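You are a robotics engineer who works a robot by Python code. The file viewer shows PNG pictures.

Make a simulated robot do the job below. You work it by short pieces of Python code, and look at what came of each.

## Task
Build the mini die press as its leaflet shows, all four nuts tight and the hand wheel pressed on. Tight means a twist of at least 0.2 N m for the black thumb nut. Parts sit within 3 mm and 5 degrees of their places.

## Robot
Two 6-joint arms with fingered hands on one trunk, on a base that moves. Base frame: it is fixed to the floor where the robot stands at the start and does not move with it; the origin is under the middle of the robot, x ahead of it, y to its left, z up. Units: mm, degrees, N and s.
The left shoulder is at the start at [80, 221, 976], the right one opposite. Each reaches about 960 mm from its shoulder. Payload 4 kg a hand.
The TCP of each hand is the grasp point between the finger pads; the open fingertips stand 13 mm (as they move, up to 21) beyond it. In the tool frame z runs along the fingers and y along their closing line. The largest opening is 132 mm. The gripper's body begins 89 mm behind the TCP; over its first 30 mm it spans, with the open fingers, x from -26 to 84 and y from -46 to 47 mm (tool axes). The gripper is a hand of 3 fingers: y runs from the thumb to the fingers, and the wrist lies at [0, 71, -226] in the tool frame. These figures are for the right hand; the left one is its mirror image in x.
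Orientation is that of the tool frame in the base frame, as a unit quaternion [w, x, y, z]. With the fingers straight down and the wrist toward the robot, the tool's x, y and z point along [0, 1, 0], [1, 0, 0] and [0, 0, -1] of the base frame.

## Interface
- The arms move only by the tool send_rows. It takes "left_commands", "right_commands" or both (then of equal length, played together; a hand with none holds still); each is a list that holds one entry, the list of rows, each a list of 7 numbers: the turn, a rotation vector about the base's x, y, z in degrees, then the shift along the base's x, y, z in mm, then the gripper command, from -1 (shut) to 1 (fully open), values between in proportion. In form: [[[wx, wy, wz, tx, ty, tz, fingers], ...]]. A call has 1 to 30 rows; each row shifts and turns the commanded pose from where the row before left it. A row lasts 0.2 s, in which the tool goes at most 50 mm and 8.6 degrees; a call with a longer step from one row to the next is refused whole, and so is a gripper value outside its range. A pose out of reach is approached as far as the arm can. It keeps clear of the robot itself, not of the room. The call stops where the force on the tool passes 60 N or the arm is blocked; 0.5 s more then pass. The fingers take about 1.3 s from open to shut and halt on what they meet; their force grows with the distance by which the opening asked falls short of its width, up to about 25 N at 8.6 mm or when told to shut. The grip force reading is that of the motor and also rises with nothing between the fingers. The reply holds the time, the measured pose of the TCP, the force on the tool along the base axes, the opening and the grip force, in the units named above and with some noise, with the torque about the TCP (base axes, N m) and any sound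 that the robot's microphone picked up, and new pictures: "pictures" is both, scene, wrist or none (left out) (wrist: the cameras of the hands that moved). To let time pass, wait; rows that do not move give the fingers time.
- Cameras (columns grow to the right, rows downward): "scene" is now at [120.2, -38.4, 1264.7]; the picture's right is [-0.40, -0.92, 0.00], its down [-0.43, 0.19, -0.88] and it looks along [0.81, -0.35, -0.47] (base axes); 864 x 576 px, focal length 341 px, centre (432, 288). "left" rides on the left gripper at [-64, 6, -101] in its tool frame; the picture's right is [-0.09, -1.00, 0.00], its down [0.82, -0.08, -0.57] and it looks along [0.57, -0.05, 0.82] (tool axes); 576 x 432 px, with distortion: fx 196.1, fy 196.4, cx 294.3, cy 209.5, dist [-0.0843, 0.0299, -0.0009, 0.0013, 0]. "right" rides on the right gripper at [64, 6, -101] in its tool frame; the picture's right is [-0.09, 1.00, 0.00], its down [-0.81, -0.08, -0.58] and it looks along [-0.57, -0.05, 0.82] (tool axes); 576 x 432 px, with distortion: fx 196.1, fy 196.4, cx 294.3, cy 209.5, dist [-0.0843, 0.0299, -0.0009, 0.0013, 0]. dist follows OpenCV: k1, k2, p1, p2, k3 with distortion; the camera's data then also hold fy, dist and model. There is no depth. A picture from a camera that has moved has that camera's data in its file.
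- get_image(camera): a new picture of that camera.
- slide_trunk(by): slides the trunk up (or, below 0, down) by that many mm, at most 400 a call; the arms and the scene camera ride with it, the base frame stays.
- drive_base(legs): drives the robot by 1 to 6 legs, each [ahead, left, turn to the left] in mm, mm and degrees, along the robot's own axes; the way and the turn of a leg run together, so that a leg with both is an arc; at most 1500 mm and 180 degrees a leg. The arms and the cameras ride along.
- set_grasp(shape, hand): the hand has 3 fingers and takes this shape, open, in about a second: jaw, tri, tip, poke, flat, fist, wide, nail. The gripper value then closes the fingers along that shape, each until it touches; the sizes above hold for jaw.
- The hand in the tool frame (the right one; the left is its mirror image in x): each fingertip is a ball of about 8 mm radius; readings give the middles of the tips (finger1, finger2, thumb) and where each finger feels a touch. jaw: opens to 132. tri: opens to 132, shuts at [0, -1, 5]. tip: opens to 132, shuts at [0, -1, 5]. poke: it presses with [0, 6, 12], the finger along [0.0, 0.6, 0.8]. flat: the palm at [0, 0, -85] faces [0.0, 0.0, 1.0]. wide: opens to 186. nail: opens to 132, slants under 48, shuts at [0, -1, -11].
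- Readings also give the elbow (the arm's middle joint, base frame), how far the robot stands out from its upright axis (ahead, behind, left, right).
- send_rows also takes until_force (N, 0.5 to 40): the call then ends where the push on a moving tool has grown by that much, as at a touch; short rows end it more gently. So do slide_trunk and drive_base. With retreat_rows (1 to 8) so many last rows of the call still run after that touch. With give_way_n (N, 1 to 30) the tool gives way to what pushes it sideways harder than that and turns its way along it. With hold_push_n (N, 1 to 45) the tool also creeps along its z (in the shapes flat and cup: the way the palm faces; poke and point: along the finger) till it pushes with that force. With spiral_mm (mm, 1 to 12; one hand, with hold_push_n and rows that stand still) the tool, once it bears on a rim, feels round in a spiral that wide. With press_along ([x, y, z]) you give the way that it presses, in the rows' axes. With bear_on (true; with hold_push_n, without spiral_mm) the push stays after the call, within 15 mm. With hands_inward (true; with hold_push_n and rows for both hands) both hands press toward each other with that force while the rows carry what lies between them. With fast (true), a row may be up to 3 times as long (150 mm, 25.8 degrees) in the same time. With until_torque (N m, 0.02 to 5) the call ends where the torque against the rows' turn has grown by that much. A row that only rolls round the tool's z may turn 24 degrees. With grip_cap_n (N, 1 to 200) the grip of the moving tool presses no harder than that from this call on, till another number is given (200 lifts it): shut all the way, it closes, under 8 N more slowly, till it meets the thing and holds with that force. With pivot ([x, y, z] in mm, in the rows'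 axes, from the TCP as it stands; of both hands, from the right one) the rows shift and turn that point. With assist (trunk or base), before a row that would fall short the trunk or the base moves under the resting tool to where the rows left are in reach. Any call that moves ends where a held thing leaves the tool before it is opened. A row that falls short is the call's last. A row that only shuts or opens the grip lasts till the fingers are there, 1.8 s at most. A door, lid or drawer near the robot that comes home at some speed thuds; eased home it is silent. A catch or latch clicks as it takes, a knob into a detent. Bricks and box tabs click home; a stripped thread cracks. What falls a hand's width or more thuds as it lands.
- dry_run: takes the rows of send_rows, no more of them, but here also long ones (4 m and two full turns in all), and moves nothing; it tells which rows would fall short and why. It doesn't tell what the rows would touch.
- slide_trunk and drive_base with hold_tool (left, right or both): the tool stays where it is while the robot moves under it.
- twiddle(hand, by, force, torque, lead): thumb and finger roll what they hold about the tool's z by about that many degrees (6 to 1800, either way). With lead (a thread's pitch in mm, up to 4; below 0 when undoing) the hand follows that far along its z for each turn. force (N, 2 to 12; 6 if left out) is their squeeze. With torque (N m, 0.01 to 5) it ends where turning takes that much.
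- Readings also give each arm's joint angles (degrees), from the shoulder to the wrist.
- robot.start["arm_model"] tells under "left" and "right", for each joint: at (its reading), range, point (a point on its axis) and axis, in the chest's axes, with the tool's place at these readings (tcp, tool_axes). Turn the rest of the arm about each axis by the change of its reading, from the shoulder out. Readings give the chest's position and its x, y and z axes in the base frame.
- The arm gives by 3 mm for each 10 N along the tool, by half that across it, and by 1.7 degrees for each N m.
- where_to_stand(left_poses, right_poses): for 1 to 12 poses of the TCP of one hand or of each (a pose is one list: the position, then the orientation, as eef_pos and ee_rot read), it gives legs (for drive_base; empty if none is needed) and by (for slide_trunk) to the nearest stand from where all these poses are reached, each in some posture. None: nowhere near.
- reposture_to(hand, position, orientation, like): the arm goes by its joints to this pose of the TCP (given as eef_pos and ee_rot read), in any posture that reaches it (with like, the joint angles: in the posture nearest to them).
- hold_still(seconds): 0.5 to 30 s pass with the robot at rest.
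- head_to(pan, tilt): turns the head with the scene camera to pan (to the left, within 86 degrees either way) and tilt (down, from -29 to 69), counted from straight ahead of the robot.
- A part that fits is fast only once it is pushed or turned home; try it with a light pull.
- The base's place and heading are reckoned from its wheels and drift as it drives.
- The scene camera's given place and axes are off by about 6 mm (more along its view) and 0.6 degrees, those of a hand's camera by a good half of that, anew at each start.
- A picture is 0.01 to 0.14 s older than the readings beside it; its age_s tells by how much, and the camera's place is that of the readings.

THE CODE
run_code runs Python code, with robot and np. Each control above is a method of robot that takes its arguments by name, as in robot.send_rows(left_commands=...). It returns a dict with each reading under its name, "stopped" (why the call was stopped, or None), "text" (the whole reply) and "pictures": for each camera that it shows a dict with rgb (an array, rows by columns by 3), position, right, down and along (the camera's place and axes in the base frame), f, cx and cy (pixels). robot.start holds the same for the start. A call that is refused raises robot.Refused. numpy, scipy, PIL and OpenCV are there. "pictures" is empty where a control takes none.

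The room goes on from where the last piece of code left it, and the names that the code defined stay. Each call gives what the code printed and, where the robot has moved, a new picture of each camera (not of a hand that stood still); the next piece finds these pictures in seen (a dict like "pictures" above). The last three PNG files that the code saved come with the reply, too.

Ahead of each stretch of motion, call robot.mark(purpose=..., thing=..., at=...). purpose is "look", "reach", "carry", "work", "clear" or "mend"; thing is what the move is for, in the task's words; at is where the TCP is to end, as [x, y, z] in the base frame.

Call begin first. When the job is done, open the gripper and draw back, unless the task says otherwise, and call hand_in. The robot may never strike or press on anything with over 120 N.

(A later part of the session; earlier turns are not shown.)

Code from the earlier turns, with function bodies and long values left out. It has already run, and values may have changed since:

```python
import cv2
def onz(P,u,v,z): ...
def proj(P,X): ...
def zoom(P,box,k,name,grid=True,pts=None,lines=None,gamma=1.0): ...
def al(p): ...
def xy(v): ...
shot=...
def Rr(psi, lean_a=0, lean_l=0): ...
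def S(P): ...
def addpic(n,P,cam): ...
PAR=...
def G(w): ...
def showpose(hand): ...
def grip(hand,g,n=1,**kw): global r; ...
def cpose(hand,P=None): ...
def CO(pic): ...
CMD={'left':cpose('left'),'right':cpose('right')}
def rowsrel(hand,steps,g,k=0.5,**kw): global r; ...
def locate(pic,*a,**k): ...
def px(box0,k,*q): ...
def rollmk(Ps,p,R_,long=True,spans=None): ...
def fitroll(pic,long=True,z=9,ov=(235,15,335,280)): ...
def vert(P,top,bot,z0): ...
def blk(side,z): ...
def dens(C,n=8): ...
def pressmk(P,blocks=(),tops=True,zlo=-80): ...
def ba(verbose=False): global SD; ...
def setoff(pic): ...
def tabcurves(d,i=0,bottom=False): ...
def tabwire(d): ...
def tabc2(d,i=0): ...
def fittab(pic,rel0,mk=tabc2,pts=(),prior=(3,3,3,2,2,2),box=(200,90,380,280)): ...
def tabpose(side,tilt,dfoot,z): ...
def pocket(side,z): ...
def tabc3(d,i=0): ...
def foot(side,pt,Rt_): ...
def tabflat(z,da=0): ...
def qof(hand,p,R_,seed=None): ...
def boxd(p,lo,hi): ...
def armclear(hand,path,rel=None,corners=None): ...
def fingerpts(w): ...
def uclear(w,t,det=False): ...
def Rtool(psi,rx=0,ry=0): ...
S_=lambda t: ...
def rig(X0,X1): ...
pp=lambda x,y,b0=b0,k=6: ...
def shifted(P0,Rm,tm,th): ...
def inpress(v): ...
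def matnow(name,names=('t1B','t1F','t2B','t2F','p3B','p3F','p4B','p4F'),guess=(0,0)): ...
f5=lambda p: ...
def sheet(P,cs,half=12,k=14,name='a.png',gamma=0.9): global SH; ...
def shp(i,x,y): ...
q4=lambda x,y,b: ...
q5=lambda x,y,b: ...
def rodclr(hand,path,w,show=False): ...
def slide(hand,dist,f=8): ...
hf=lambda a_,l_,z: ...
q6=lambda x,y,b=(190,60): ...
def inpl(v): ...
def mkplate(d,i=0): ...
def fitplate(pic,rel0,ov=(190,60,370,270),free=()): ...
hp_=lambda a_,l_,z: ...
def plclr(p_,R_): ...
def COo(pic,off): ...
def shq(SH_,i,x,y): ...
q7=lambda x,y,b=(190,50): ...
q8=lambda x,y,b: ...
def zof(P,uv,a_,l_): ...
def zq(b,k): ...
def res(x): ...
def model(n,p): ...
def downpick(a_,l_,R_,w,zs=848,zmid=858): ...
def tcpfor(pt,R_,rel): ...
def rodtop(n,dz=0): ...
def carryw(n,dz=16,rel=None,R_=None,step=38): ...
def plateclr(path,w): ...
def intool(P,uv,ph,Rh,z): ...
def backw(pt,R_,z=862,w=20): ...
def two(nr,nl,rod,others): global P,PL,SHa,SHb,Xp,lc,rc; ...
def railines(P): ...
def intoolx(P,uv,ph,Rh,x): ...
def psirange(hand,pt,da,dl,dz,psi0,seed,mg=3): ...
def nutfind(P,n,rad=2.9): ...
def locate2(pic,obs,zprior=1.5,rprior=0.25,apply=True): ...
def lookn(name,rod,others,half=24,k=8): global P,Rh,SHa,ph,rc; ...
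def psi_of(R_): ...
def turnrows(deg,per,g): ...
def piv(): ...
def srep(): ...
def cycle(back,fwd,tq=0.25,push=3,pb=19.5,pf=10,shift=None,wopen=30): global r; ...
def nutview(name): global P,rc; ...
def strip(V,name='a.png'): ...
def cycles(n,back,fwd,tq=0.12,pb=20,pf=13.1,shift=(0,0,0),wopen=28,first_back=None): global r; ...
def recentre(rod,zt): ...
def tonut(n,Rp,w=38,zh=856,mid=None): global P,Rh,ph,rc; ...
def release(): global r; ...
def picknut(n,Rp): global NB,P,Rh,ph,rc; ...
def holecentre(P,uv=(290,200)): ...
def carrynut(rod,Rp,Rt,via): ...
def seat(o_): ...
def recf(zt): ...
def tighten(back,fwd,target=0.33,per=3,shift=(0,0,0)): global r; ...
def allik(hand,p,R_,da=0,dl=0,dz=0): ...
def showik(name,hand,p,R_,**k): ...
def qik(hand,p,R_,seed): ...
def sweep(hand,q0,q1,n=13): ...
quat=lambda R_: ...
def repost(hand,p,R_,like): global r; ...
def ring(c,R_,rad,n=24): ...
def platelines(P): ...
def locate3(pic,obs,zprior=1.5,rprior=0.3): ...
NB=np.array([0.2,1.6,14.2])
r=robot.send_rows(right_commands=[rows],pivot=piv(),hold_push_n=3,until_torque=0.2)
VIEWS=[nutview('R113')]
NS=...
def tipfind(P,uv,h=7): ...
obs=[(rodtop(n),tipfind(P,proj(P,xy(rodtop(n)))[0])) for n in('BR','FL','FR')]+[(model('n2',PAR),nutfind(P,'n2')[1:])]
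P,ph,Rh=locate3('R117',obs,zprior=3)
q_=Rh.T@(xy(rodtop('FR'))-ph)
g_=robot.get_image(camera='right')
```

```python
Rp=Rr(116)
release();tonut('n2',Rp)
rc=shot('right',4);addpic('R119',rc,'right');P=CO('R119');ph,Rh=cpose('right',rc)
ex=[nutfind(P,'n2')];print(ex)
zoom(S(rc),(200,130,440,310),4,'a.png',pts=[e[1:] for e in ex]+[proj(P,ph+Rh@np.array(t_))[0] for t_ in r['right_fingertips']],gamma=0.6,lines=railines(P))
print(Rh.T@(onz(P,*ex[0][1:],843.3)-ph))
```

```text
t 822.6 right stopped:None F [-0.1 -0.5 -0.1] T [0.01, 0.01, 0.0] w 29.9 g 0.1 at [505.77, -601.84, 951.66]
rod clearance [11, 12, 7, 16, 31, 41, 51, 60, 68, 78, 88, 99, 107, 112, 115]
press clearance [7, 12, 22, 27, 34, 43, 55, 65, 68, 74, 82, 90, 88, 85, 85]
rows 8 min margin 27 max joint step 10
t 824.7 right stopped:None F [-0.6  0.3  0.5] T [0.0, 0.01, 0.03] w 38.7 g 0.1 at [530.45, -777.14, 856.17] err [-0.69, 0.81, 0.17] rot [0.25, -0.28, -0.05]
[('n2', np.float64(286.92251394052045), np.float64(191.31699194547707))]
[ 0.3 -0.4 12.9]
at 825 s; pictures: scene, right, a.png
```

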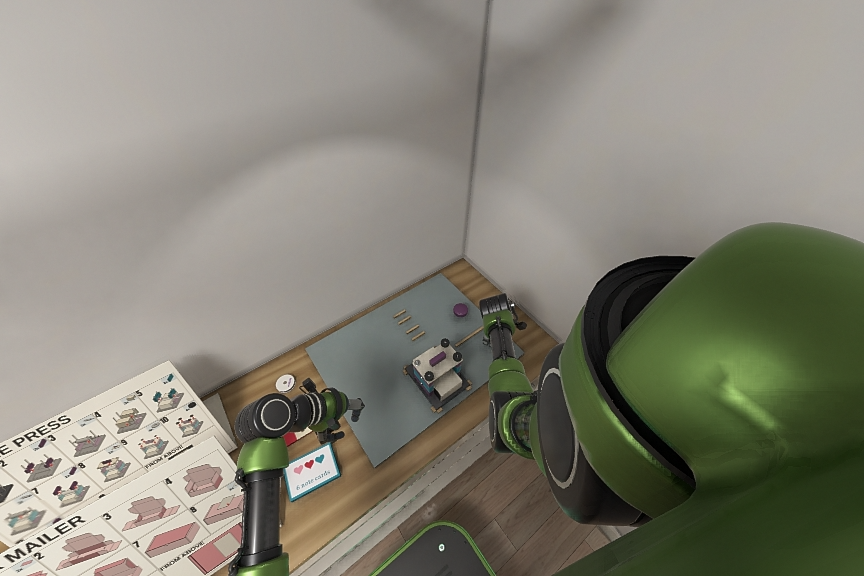

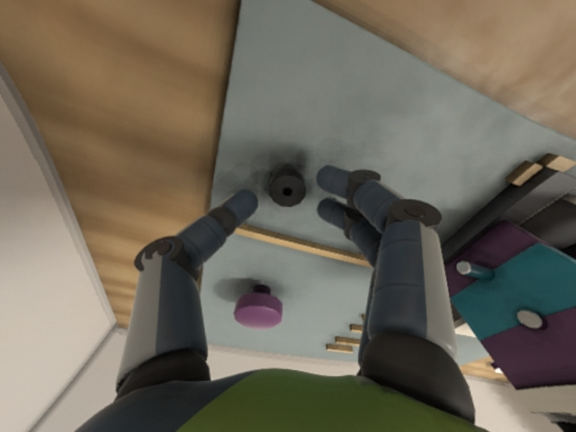

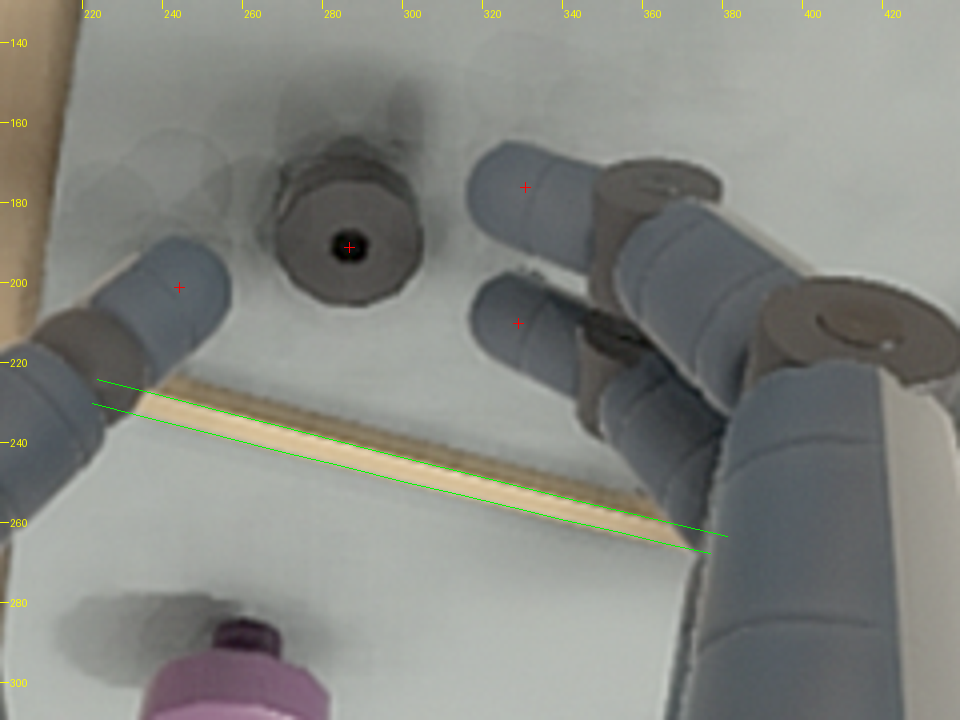

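```python
P=locate('R119',[],extra=ex,zprior=0.5)
picknut('n2',Rp)
if r['right_grasp_force']<8: grip('right',-1,n=1,grip_cap_n=10);rc=shot('right',4);addpic('Rpn2',rc,'right');P=CO('Rpn2');ph,Rh=cpose('right',rc)
uv=holecentre(P);q_=intool(P,uv,ph,Rh,0.5);print(uv,q_);NB=q_+[0,0,13.6]
if 13<r['right_gripper_width']<23 and np.abs(q_[:2]-[0.5,1.6]).max()<2.5:
    carrynut('BL',Rp,Rr(156),[([535,-745,925],0.17),([546,-665,982],0.48),([555,-570,985],0.8)])
    rc=shot('right',4);addpic('R120',rc,'right');P=CO('R120');ph,Rh=cpose('right',rc);print(al(ph+Rh@NB)-rodtop('BL'))
    sheet(rc,[np.clip(proj(P,xy(rodtop(n)))[0],20,550) for n in('BR','FR','FL')]+[proj(P,xy(rodtop('BL',-15.1)))[0]],half=20,k=9,name='a.png',gamma=1.0);SHa=list(SH)
    zoom(S(rc),(250,140,340,230),10,'b.png',lines=platelines(P),gamma=0.7)
```

```text
locate R119 d [-0.47, 1.28, -0.0] OFF [3.29, 0.9, -1.93] res [0.0, -0.0]
[  1.2  -2.1 -12.2]
t 826.2 right stopped:None F [0.5 0.4 0.2] T [-0.02, 0.03, 0.0] w 34.6 g 0.0 at [531.35, -778.48, 842.35] err [0.21, -0.53, -1.35] rot [-0.14, 0.06, -0.01]
t 827.8 right stopped:None F [-0.   0.8 -1. ] T [-0.02, -0.02, 0.02] w 15.4 g 7.4 at [531.7, -777.43, 843.02]
  > right_touch: [[7.5, 11.5, 5.6], [-6.9, 12.2, 5.6], [0.8, -9.3, 4.0]]
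  tips [[12.5, 14.8, 5.8], [-11.9, 16.4, 5.8], [-0.5, -17.4, 3.6]]
t 828.5 right stopped:None F [-0.4 -0.1 -0.4] T [-0.01, -0.04, -0.02] w 15.5 g 8.8 at [531.78, -777.45, 842.92]
  > right_touch: [[8.5, 10.7, 5.4], [-6.7, 12.1, 5.0], [0.4, -9.6, 3.2]]
  tips [[12.5, 14.8, 5.8], [-11.9, 16.4, 5.8], [0.0, -15.3, 4.4]]
[289.8 201.1] [0.4 1.7 0.5]
rod clearance [118, 117, 111, 102, 91, 82, 75, 70, 64, 53, 38, 25, 19, 21, 18, 26, 28, 17, 14, 15]
press clearance [87, 92, 94, 93, 85, 79, 76, 72, 61, 51, 41, 35, 26, 16, 15, 14, 13, 12, 12, 15]
rows 11 min margin 9 max joint step 10
t 831.2 right stopped:None F [ 0.8 -0.5  0.2] T [0.01, -0.01, -0.01] w 15.8 g 9.9 at [558.2, -501.15, 977.63] err [-1.84, 0.79, 1.79] rot [-0.22, 0.14, 0.28]
  > right_touch: [[8.4, 10.8, 5.2], [-6.2, 12.3, 5.0], [0.4, -10.3, 4.8]]
[-1.9  0.7 10.8]
at 831 s; pictures: scene, right, a.png, b.png
```

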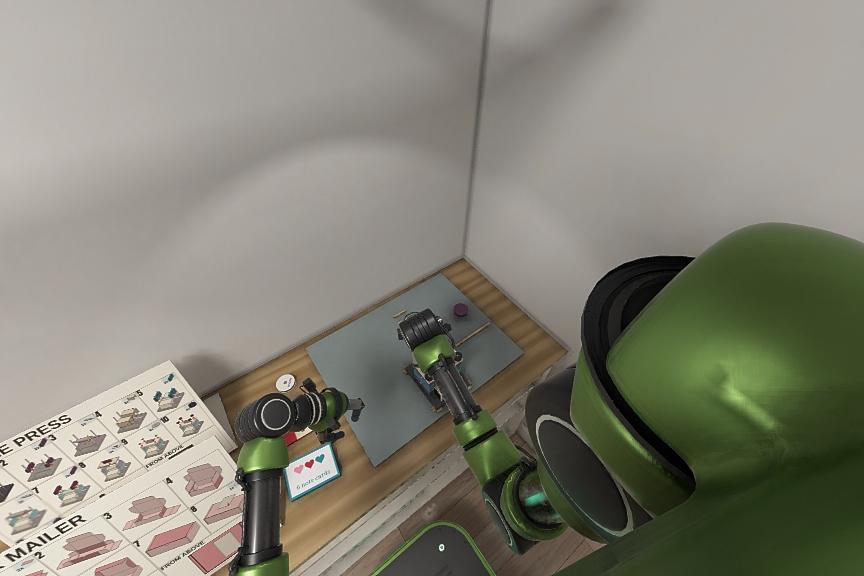

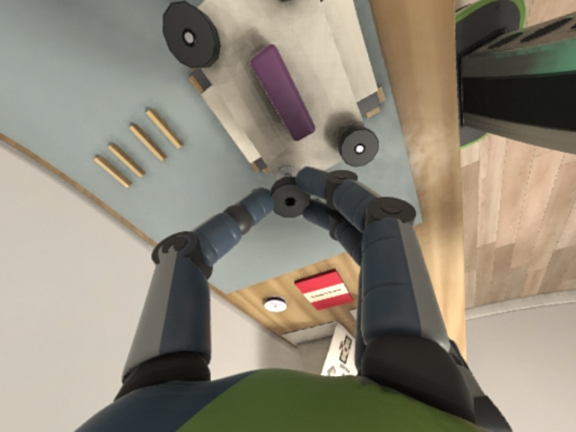

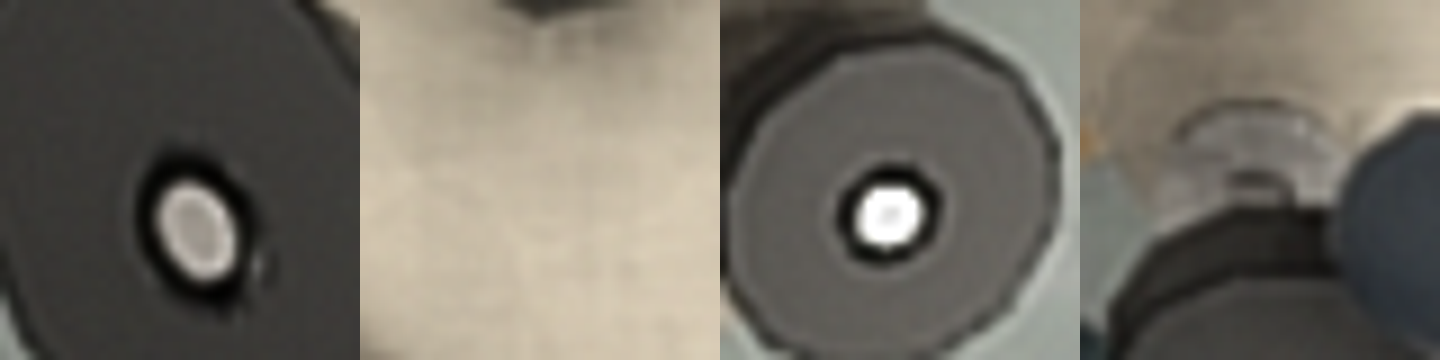

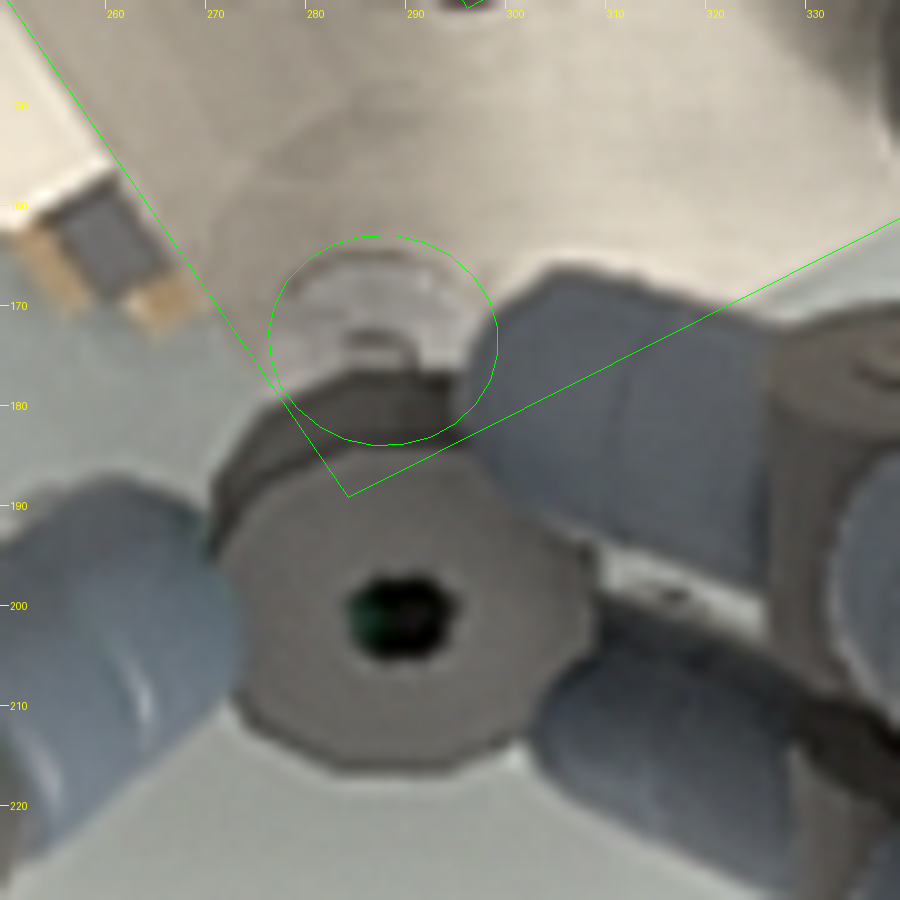

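```python
P,ph,Rh=locate3('R120',[(rodtop('BR'),shq(SHa,0,196,229)),(rodtop('FL'),shq(SHa,2,888,215)),(rodtop('BL',-15.1),shq(SHa,3,1258,201))],zprior=2.5)
q_=intool(P,zq((250,140),10)(402,617),ph,Rh,0.8);NB=q_+[0,0,13.6];o_=al(ph+Rh@NB)-rodtop('BL');print(q_,o_)
```

```text
locate3 R120 d [-1.75, -1.51, 0.83] rot [0.01, -0.04, 0.32] OFF [1.54, -0.61, -1.1] res [0.0, 0.1, 0.3, -0.2, -0.3, 0.1]
[0.1 1.6 0.8] [-3.4 -0.6 11.3]
at 831 s; pictures: none, as the robot has not moved
```

```python
CMD['right']=cpose('right')
rowsrel('right',[(2.0,0.4,-2.5),(1.4,0.2,-2.5),(0,0,-1.3)],-1,k=1)
rc=shot('right',4);addpic('R121',rc,'right');P=CO('R121');ph,Rh=cpose('right',rc)
obs=[(rodtop(n),tipfind(P,proj(P,xy(rodtop(n)))[0],h=6)) for n in('BR','FL')];print([np.round(o[1],1) for o in obs])
P,ph,Rh=locate3('R121',obs,zprior=2.5,rprior=0.2);o_=al(ph+Rh@NB)-rodtop('BL');print(o_)
sheet(rc,[o[1] for o in obs],half=20,k=9,name='a.png',gamma=1.0)
zoom(S(rc),(250,140,340,230),10,'b.png',lines=platelines(P),gamma=0.7)
```

```text
t 832.0 right stopped:None F [-1.2  0.  -1. ] T [-0.01, 0.04, 0.01] w 15.8 g 9.6 at [561.62, -504.21, 971.78] err [1.77, -2.15, -0.38] rot [0.22, -0.01, -0.1]
  > right_touch: [[9.0, 11.5, 4.9], [-5.8, 11.5, 4.8], [0.6, -9.9, 4.2]]
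[array([187.5,  28.3]), array([368.7, 148.3])]
locate3 R121 d [-0.89, 1.63, -0.05] rot [-0.01, -0.0, 0.32] OFF [0.65, 1.02, -1.15] res [-0.1, 0.1, 0.1, -0.1]
[ 0.8 -0.4  4.6]
at 832 s; pictures: scene, right, a.png, b.png
```

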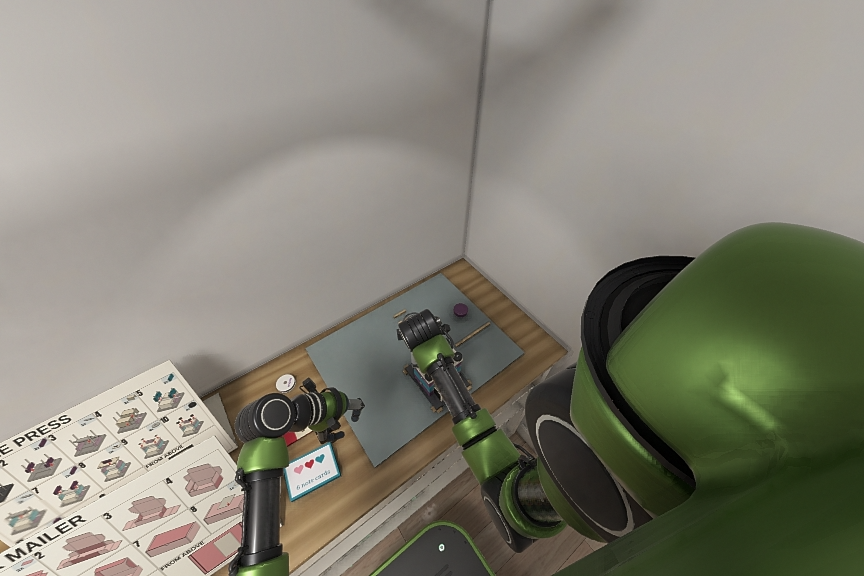

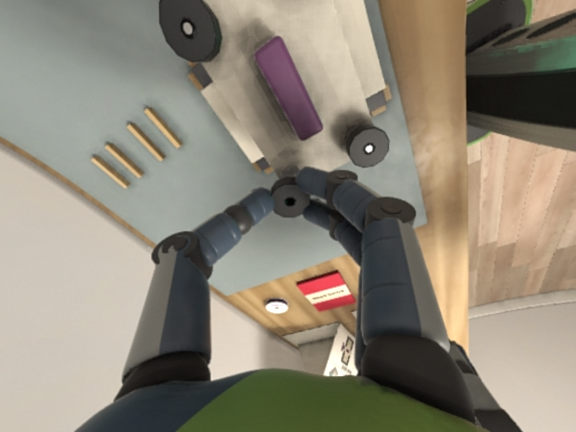

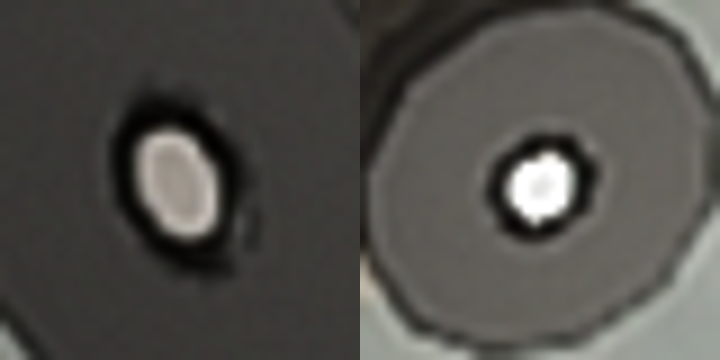

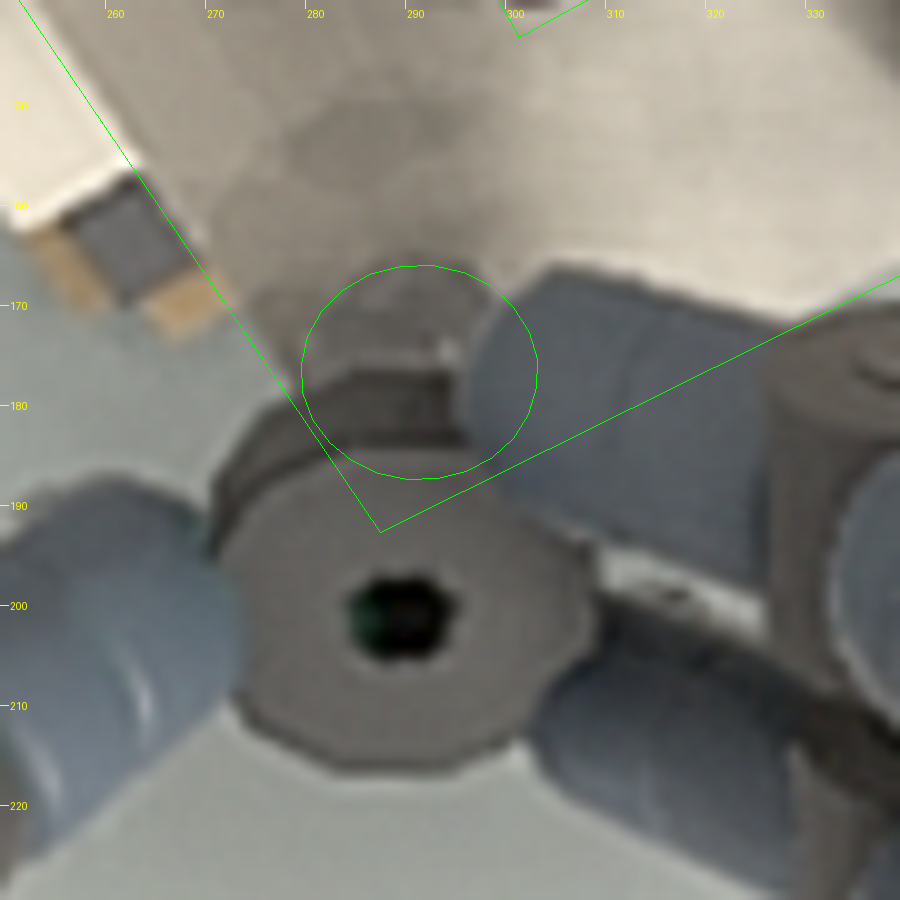

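```python
seat(o_*[0.8,0.8,1])
lookn('R122','BL',('FL',))
```

```text
t 835.1 right stopped:stopped in row 13 (right hand): the force on the tool changed by as much as was asked; the commanded pose now lies on the row's line, as far along as the tool got F [-1.7 -0.5  0.2] T [0.02, -0.02, -0.02] w 13.1 g 10.1 at [560.11, -501.71, 957.02] err [0.04, 0.53, 4.79] rot [-0.16, -0.09, 0.02]
  > right_touch: [[9.2, 8.5, 4.2], [-9.5, 10.1, 4.1], [0.8, -10.3, 3.1]]
  > stopped in row 13 (right hand): the force on the tool changed by as much as was asked; the commanded pose now lies on the row's line, as far along as the tool got
nut bottom - tip [  0.2   0.4 -10.1]
at 835 s; pictures: scene, right, a.png
```

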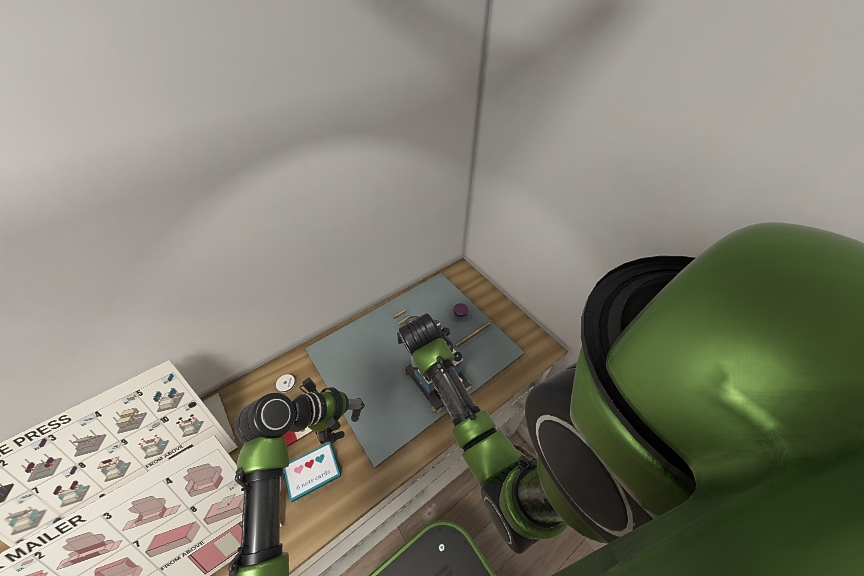

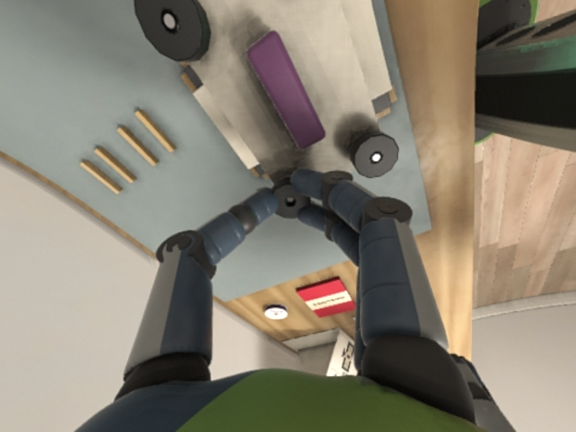

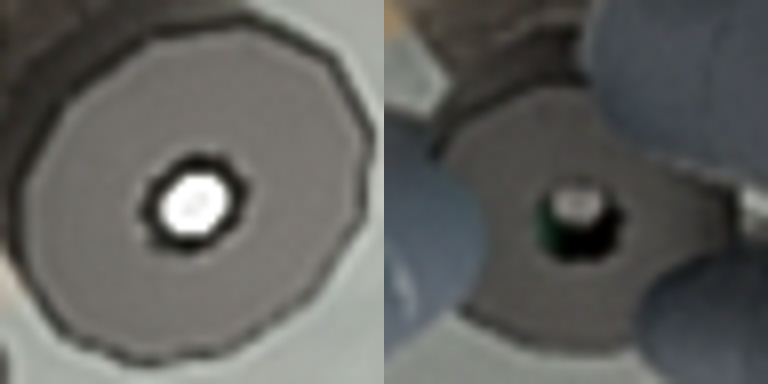

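```python
robot.mark(purpose='work',thing='thumb nut',at=cpose('right')[0].tolist())
NB=np.array([0.2,1.6,14.2])
r=robot.send_rows(right_commands=[turnrows(74,9.3,-1)],pivot=piv(),hold_push_n=3,until_torque=0.2);srep();NS=1
VIEWS=[nutview('R123')]
obs=[(rodtop(n),tipfind(P,proj(P,xy(rodtop(n)))[0],h=6)) for n in('FL','BL')];print([np.round(o[1],1) for o in obs])
zoom(S(rc),(100,60,400,300),4,'b.png',lines=platelines(P),gamma=0.7,pts=[proj(P,xy(rodtop(n)))[0] for n in('BR','FR','BL','FL')])
```

```text
t 837.2 right stopped:None F [-2.2  1.5  3.3] T [0.07, 0.06, 0.01] w 13.0 g 9.8 at [557.62, -502.16, 955.16]
  > right_touch: [[9.0, 10.4, 3.4], [-9.6, 11.1, 3.4], [0.5, -9.8, 2.9]]
  psi 82.3 axis [ 557.7 -500.6  941. ] q [0.4, 6.4, 0.0, 90.6, -40.5, -99.4, -88.9]
[array([262.5, 103.2]), array([290.1, 197.4])]
at 837 s; pictures: scene, right, b.png
```

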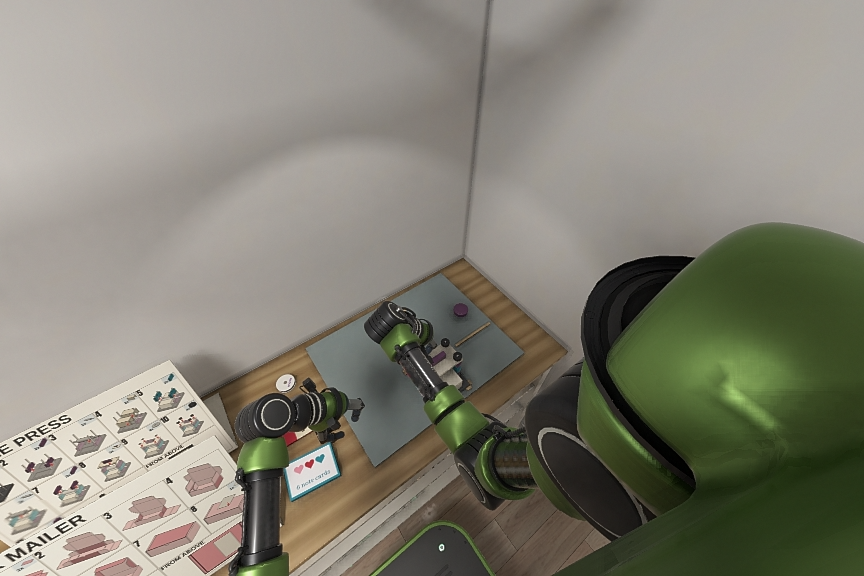

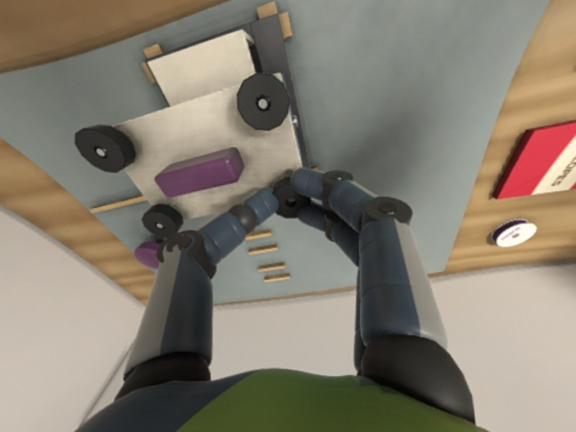

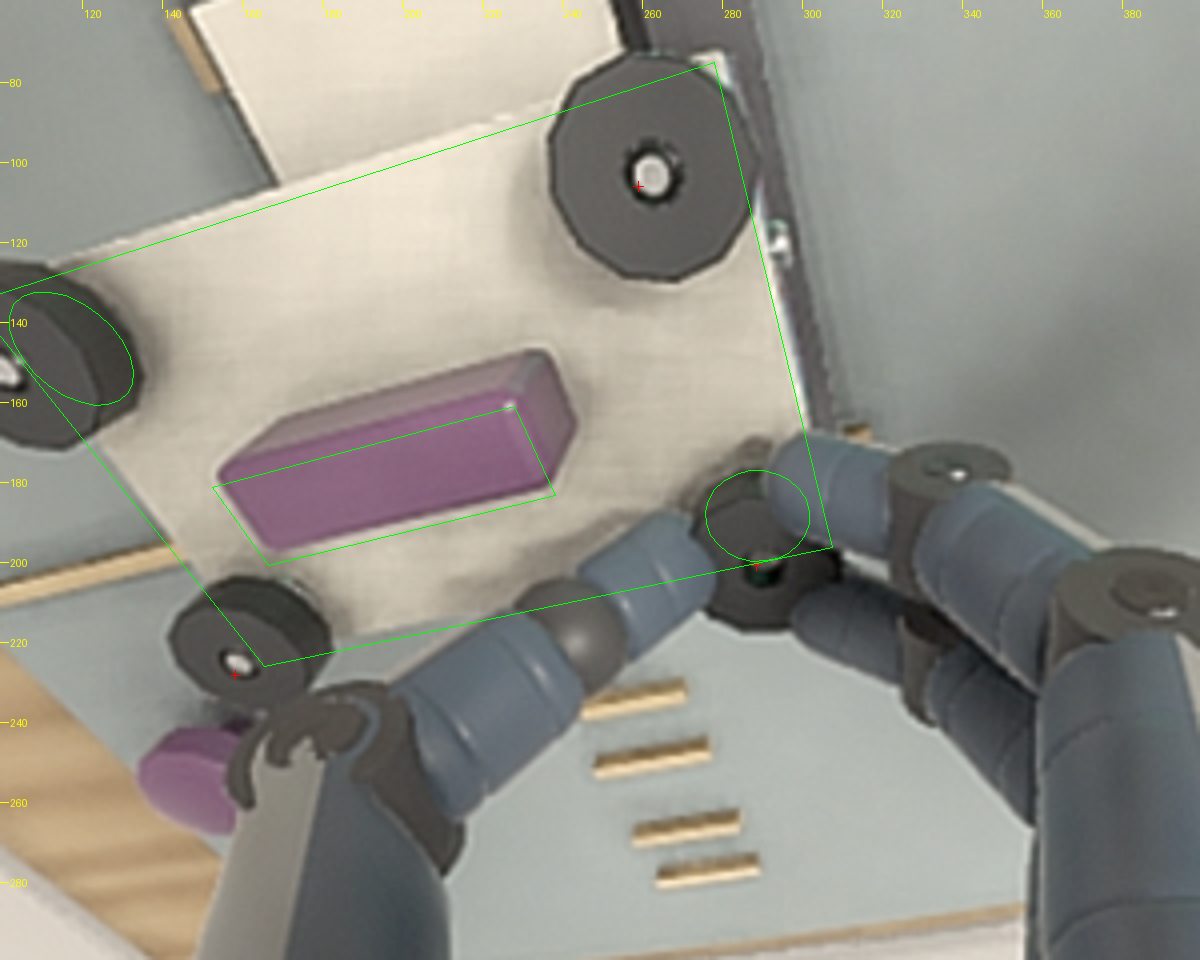

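```python
def vis(name,rod,others,zt,guess=None):
    global P,ph,Rh
    VIEWS.append(nutview(name))
    obs=[(rodtop(n),tipfind(P,proj(P,xy(rodtop(n)))[0] if guess is None else guess[n],h=5)) for n in others]
    P,ph,Rh=locate3(name,obs,zprior=2,rprior=0.25);q=Rh.T@(xy(rodtop(rod))-ph);d=al(Rh@np.r_[q[:2]-NB[:2],0])[:2];print('  axis in tool',q.round(1),'tcp z %.1f'%ph[2])
    d=np.where(np.abs(d)>0.8,0.5*d,0);return [float(np.clip(d[0],-1,1)),float(np.clip(d[1],-1,1)),float(np.clip(0.6*(zt-ph[2]),-1.5,1.5))]
GU={'FL':(262.5,103.2),'FR':(100.5,152),'BR':(159.3,225.3)}
sh=vis('R124','BL',('FL','FR','BR'),954,GU)
for i in range(13):
    cycles(2,74,74,shift=sh,pb=18.6,pf=12.4);NS+=2
    tz=r['right_torque'][2]
    if r['stopped'] or tz>0.13: VIEWS.append(nutview('R125_%d'%i));break
    sh=vis('R125_%d'%i,'BL',('FL','FR','BR'),max(952.3,953.7-0.3*i),GU)
strip(VIEWS);print(NS)
```

```text
locate3 R124 d [0.72, -1.27, 1.14] rot [-0.02, 0.08, 0.45] OFF [1.37, -0.25, -0.01] res [-0.1, -0.0, -0.1, 0.0, 0.3, 0.0]
  axis in tool [0.2 1.9 3.6] tcp z 956.3
t 847.2 right stopped:None F [-2.3  1.2  0.5] T [0.01, 0.03, 0.05] w 17.4 g 6.9 at [557.67, -503.02, 953.82]
  > right_touch: [[8.1, 11.0, 4.6], [-7.7, 13.6, 4.7], [-0.1, -10.1, 2.9]]
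  psi 82.3 axis [ 557.7 -501.4  939.6] q [0.4, 6.5, 0.0, 90.0, -40.4, -99.3, -88.8]
locate3 R125_0 d [0.54, 0.03, -0.45] rot [0.0, 0.06, 0.41] OFF [1.91, -0.22, -0.46] res [-0.0, -0.1, -0.0, 0.1, 0.1, -0.1]
  axis in tool [-0.   1.5  0.6] tcp z 953.4
t 855.4 right stopped:None F [-3.5  1.3  0. ] T [0.04, -0.01, 0.07] w 15.3 g 10.3 at [557.2, -502.34, 952.69]
  > right_touch: [[8.4, 11.2, 5.0], [-6.8, 14.4, 6.6], [-0.9, -9.5, 4.2]]
  psi 82.2 axis [ 557.2 -500.8  938.5] q [0.3, 6.4, 0.0, 90.0, -40.6, -99.4, -88.6]
locate3 R125_1 d [0.33, -1.0, 0.75] rot [-0.04, 0.07, 0.49] OFF [2.24, -1.21, 0.29] res [-0.0, -0.1, -0.0, 0.2, 0.0, -0.1]
  axis in tool [-0.7  1.9  0.7] tcp z 953.4
t 865.0 right stopped:None F [-3.9  0.4 -0.1] T [0.01, 0.02, 0.05] w 18.7 g 9.6 at [559.91, -503.37, 954.18]
  > right_touch: [[8.1, 11.6, 5.0], [-8.6, 13.8, 5.3], [-1.5, -10.1, 3.6]]
  psi 82.1 axis [ 559.9 -501.8  940. ] q [0.4, 6.7, 0.0, 89.7, -40.4, -99.4, -88.7]
locate3 R125_2 d [-1.45, 0.07, -1.09] rot [0.03, 0.13, 0.46] OFF [0.78, -1.14, -0.79] res [-0.0, -0.0, -0.1, 0.1, 0.2, -0.1]
  axis in tool [0.2 1.7 0.4] tcp z 953.1
t 873.5 right stopped:None F [-2.5  1.9 -0.5] T [0.02, 0.02, 0.05] w 19.0 g 9.8 at [558.46, -503.24, 953.42]
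  > right_touch: [[8.5, 11.7, 5.1], [-9.9, 11.6, 4.9], [-0.9, -10.9, 4.0]]
  psi 82.1 axis [ 558.5 -501.6  939.2] q [0.4, 6.7, 0.0, 89.8, -40.4, -99.3, -88.7]
locate3 R125_3 d [-0.02, -0.08, 0.06] rot [-0.02, 0.04, 0.45] OFF [0.77, -1.22, -0.74] res [-0.0, -0.1, -0.0, 0.2, 0.0, -0.1]
  axis in tool [0.2 1.8 0.7] tcp z 953.5
t 882.3 right stopped:None F [-5.   0.4  0.1] T [0.03, -0.01, 0.05] w 19.0 g 9.6 at [557.11, -505.92, 952.9]
  > right_touch: [[7.2, 14.3, 4.4], [-8.4, 12.2, 4.7], [0.8, -9.9, 3.4]]
  psi 82.2 axis [ 557.1 -504.3  938.7] q [0.5, 6.7, 0.0, 89.6, -40.5, -99.2, -88.7]
locate3 R125_4 d [0.81, 1.92, -0.07] rot [-0.01, -0.0, 0.46] OFF [1.58, 0.7, -0.81] res [-0.0, -0.1, 0.0, 0.1, 0.0, 0.0]
  axis in tool [-0.2  2.5  0.1] tcp z 952.8
t 891.9 right stopped:None F [-4.5  0.8  1.3] T [-0.01, -0.02, 0.06] w 16.6 g 10.1 at [557.82, -503.21, 950.28]
  > right_touch: [[7.5, 12.0, 4.8], [-8.2, 12.1, 5.8], [1.5, -9.4, 4.2]]
  psi 82.3 axis [ 557.9 -501.7  936.1] q [0.2, 6.6, 0.0, 89.4, -40.7, -99.1, -88.4]
locate3 R125_5 d [0.53, -0.2, 0.96] rot [-0.02, 0.09, 0.54] OFF [2.11, 0.5, 0.16] res [-0.1, -0.0, -0.1, 0.0, 0.3, 0.0]
  axis in tool [ 0.2  1.9 -1.5] tcp z 951.2
t 901.7 right stopped:None F [-2.5  1.5 -0.4] T [0.02, 0.02, 0.04] w 17.1 g 10.0 at [559.54, -503.53, 953.04]
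  > right_touch: [[7.8, 11.8, 5.0], [-7.6, 13.3, 5.1], [0.1, -8.9, 3.4]]
  psi 82.4 axis [ 559.5 -501.9  938.8] q [0.6, 6.6, 0.0, 89.7, -40.3, -99.0, -88.8]
locate3 R125_6 d [-1.05, -0.32, -0.97] rot [0.02, 0.09, 0.47] OFF [1.06, 0.18, -0.81] res [-0.0, -0.0, -0.1, 0.1, 0.2, -0.1]
  axis in tool [ 0.4  2.3 -0.7] tcp z 952.1
t 910.7 right stopped:None F [-1.8  0.4 -0.5] T [0.06, -0.02, 0.02] w 18.2 g 10.1 at [558.34, -503.51, 951.19]
  > right_touch: [[7.9, 11.0, 4.0], [-7.4, 12.8, 5.2], [-0.6, -10.7, 2.7]]
  psi 82.3 axis [ 558.4 -502.   937. ] q [0.2, 6.5, 0.0, 89.6, -40.7, -99.1, -88.3]
locate3 R125_7 d [0.65, 0.51, 0.85] rot [-0.01, 0.14, 0.36] OFF [1.7, 0.69, 0.04] res [-0.0, -0.0, -0.1, 0.1, 0.4, -0.0]
  axis in tool [ 0.7  1.4 -0.7] tcp z 952.0
t 919.2 right stopped:None F [-2.4  0.1  0.1] T [0.02, -0.01, 0.04] w 19.1 g 10.4 at [558.49, -503.53, 951.34]
  > right_touch: [[9.1, 12.1, 5.2], [-8.6, 13.0, 5.3], [-1.4, -10.4, 2.5]]
  psi 82.7 axis [ 558.6 -502.   937.1] q [0.4, 6.2, 0.0, 89.9, -40.4, -98.4, -88.6]
locate3 R125_8 d [-0.04, -0.23, -0.06] rot [0.03, 0.21, 0.42] OFF [1.66, 0.46, -0.02] res [-0.0, 0.0, -0.2, 0.1, 0.7, -0.1]
  axis in tool [ 0.3  2.2 -1.5] tcp z 951.3
t 927.6 right stopped:None F [-3.2  1.4  0.6] T [0.02, 0.03, 0.06] w 17.4 g 10.3 at [557.49, -502.67, 953.0]
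  > right_touch: [[7.6, 10.5, 5.8], [-9.2, 12.1, 4.7], [-1.6, -11.9, 4.0]]
  psi 82.7 axis [ 557.5 -501.1  938.8] q [0.2, 6.4, 0.0, 89.8, -40.7, -99.0, -88.7]
locate3 R125_9 d [0.18, -0.0, -0.68] rot [0.04, 0.16, 0.39] OFF [1.85, 0.46, -0.7] res [-0.1, -0.0, -0.2, 0.1, 0.5, -0.1]
  axis in tool [-0.6  1.2 -0.4] tcp z 952.3
t 932.4 right stopped:stopped in row 13 (right hand): the torque grew by the amount asked; the commanded pose is now the measured one F [0.3 0.5 0.3] T [0.03, 0.03, 0.01] w 24.6 g 0.1 at [558.65, -504.03, 951.69]
  > stopped in row 13 (right hand): the torque grew by the amount asked; the commanded pose is now the measured one
  psi 85.8 axis [ 558.7 -502.4  937.5] q [0.3, 5.7, 0.0, 90.7, -40.5, -96.7, -91.1]
23
at 932 s; pictures: scene, right, a.png
```

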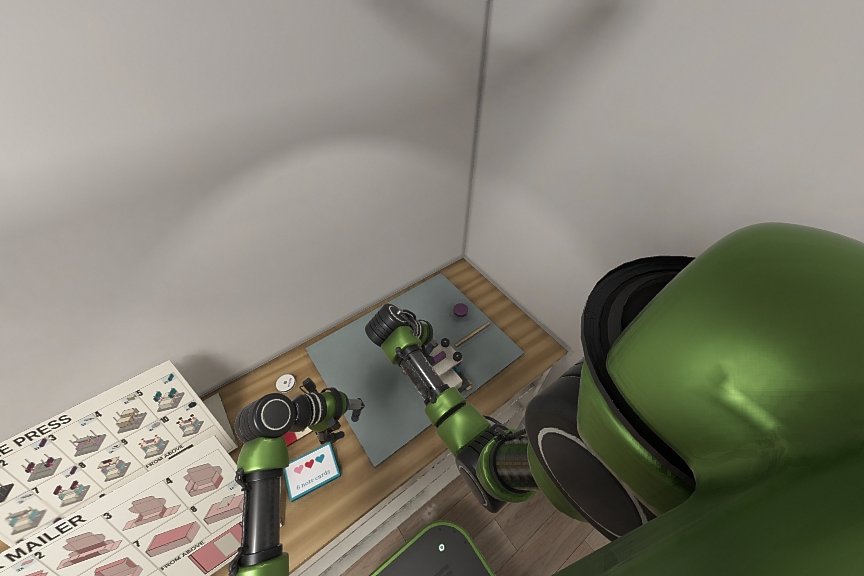

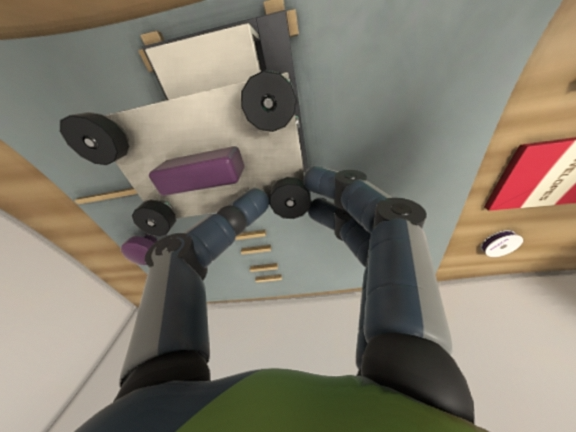

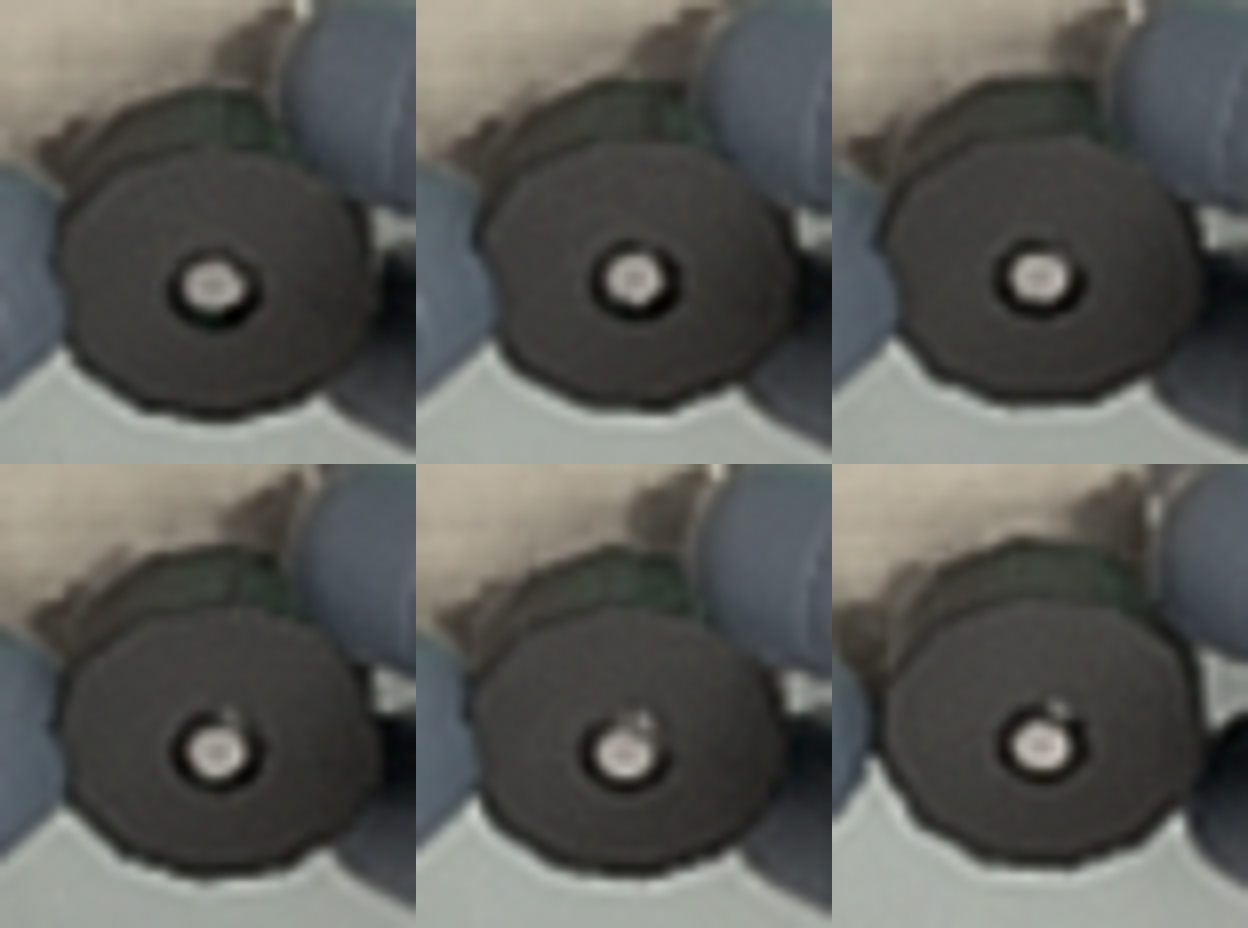

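```python
tighten(64,66,target=0.36,shift=[0.2,0,0.3])
VIEWS.append(nutview('R126'));strip(VIEWS[-2:])
```

```text
t 935.8 right stopped:None F [2.2 0.7 0. ] T [0.05, 0.05, -0.08] w 19.2 g 24.8 at [562.14, -502.18, 951.08]
  > right_touch: [[8.0, 9.9, 4.7], [-7.4, 11.7, 4.1], [-1.8, -9.7, 3.2]]
  psi 149.6 axis [ 560.7 -501.4  936.9] q [6.1, -3.7, 0.0, 101.2, -17.0, -61.0, -152.5]
t 942.2 right stopped:None F [-8.6  1.9 -0.2] T [0.08, -0.04, 0.21] w 18.3 g 24.5 at [555.44, -503.47, 950.08]
  > right_touch: [[6.2, 6.7, 2.9], [-10.9, 13.5, 5.0], [-2.4, -11.1, 2.3]]
  psi 84.3 axis [ 555.5 -501.9  935.9] q [0.3, 5.5, 0.0, 90.7, -40.2, -97.4, -89.8]
turned 65.28458191993994
at 942 s; pictures: scene, right, a.png
```

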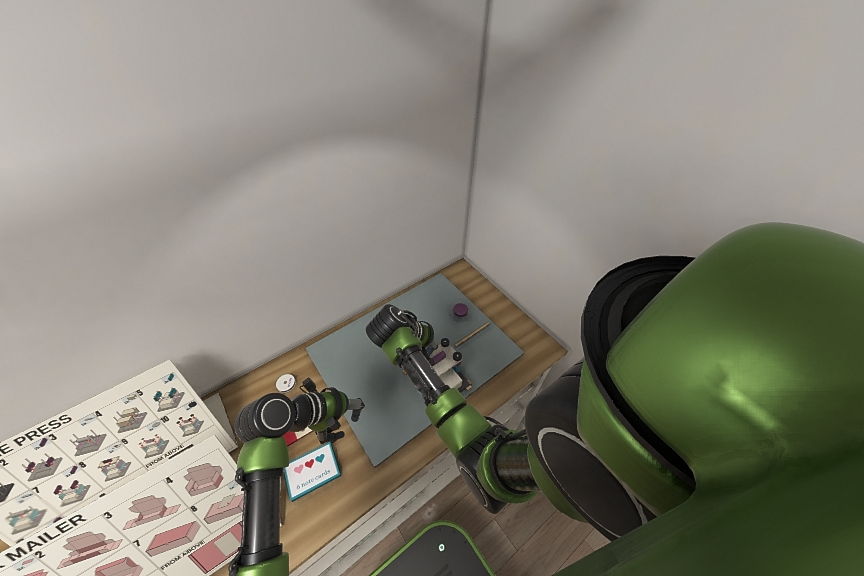

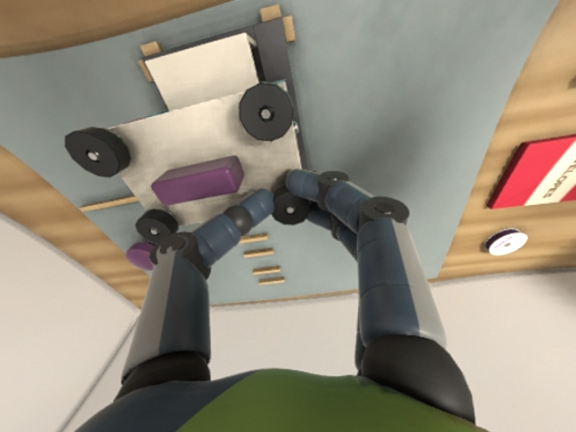

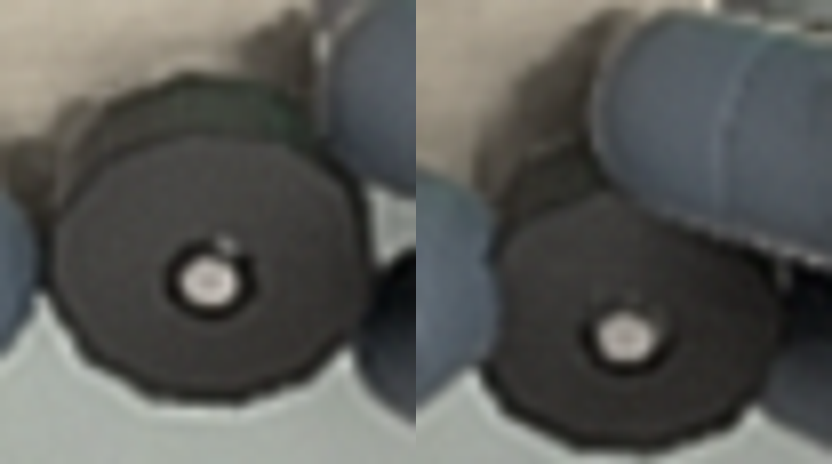

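```python
p_,R_=cpose('right');ax=xy(rodtop('BL',-3))
pv=(R_@np.array([NB[0],NB[1],4.])).tolist()
r=robot.send_rows(right_commands=[[[0,0,0,0,0,0,G(30)]]+turnrows(-36,18,G(30))],pivot=pv);srep()
nutview('R127');print([proj(P,xy(rodtop(n)))[0].round() for n in('FL','FR','BR','BL')])
obs=[(rodtop(n),tipfind(P,proj(P,xy(rodtop(n)))[0],h=7)) for n in('FL','BL','BR')];print([np.round(o[1],1) for o in obs])
zoom(S(rc),(100,60,400,300),4,'b.png',gamma=0.7,pts=[o[1] for o in obs])
```

```text
t 945.3 right stopped:None F [-1.   1.6 -0.4] T [-0.0, -0.01, -0.03] w 26.2 g 0.0 at [559.42, -500.98, 950.93]
  > right_touch: [[9.2, 8.8, 4.4], -, -]
  psi 120.0 axis [ 558.5 -499.7  936.7] q [1.7, -0.5, 0.0, 97.6, -34.4, -75.5, -119.5]
[array([334., 111.]), array([ 88., -19.]), array([114., 139.]), array([287., 202.])]
[array([335.5, 115.6]), array([287.9, 205.5]), array([116. , 141.5])]
at 945 s; pictures: scene, right, b.png
```

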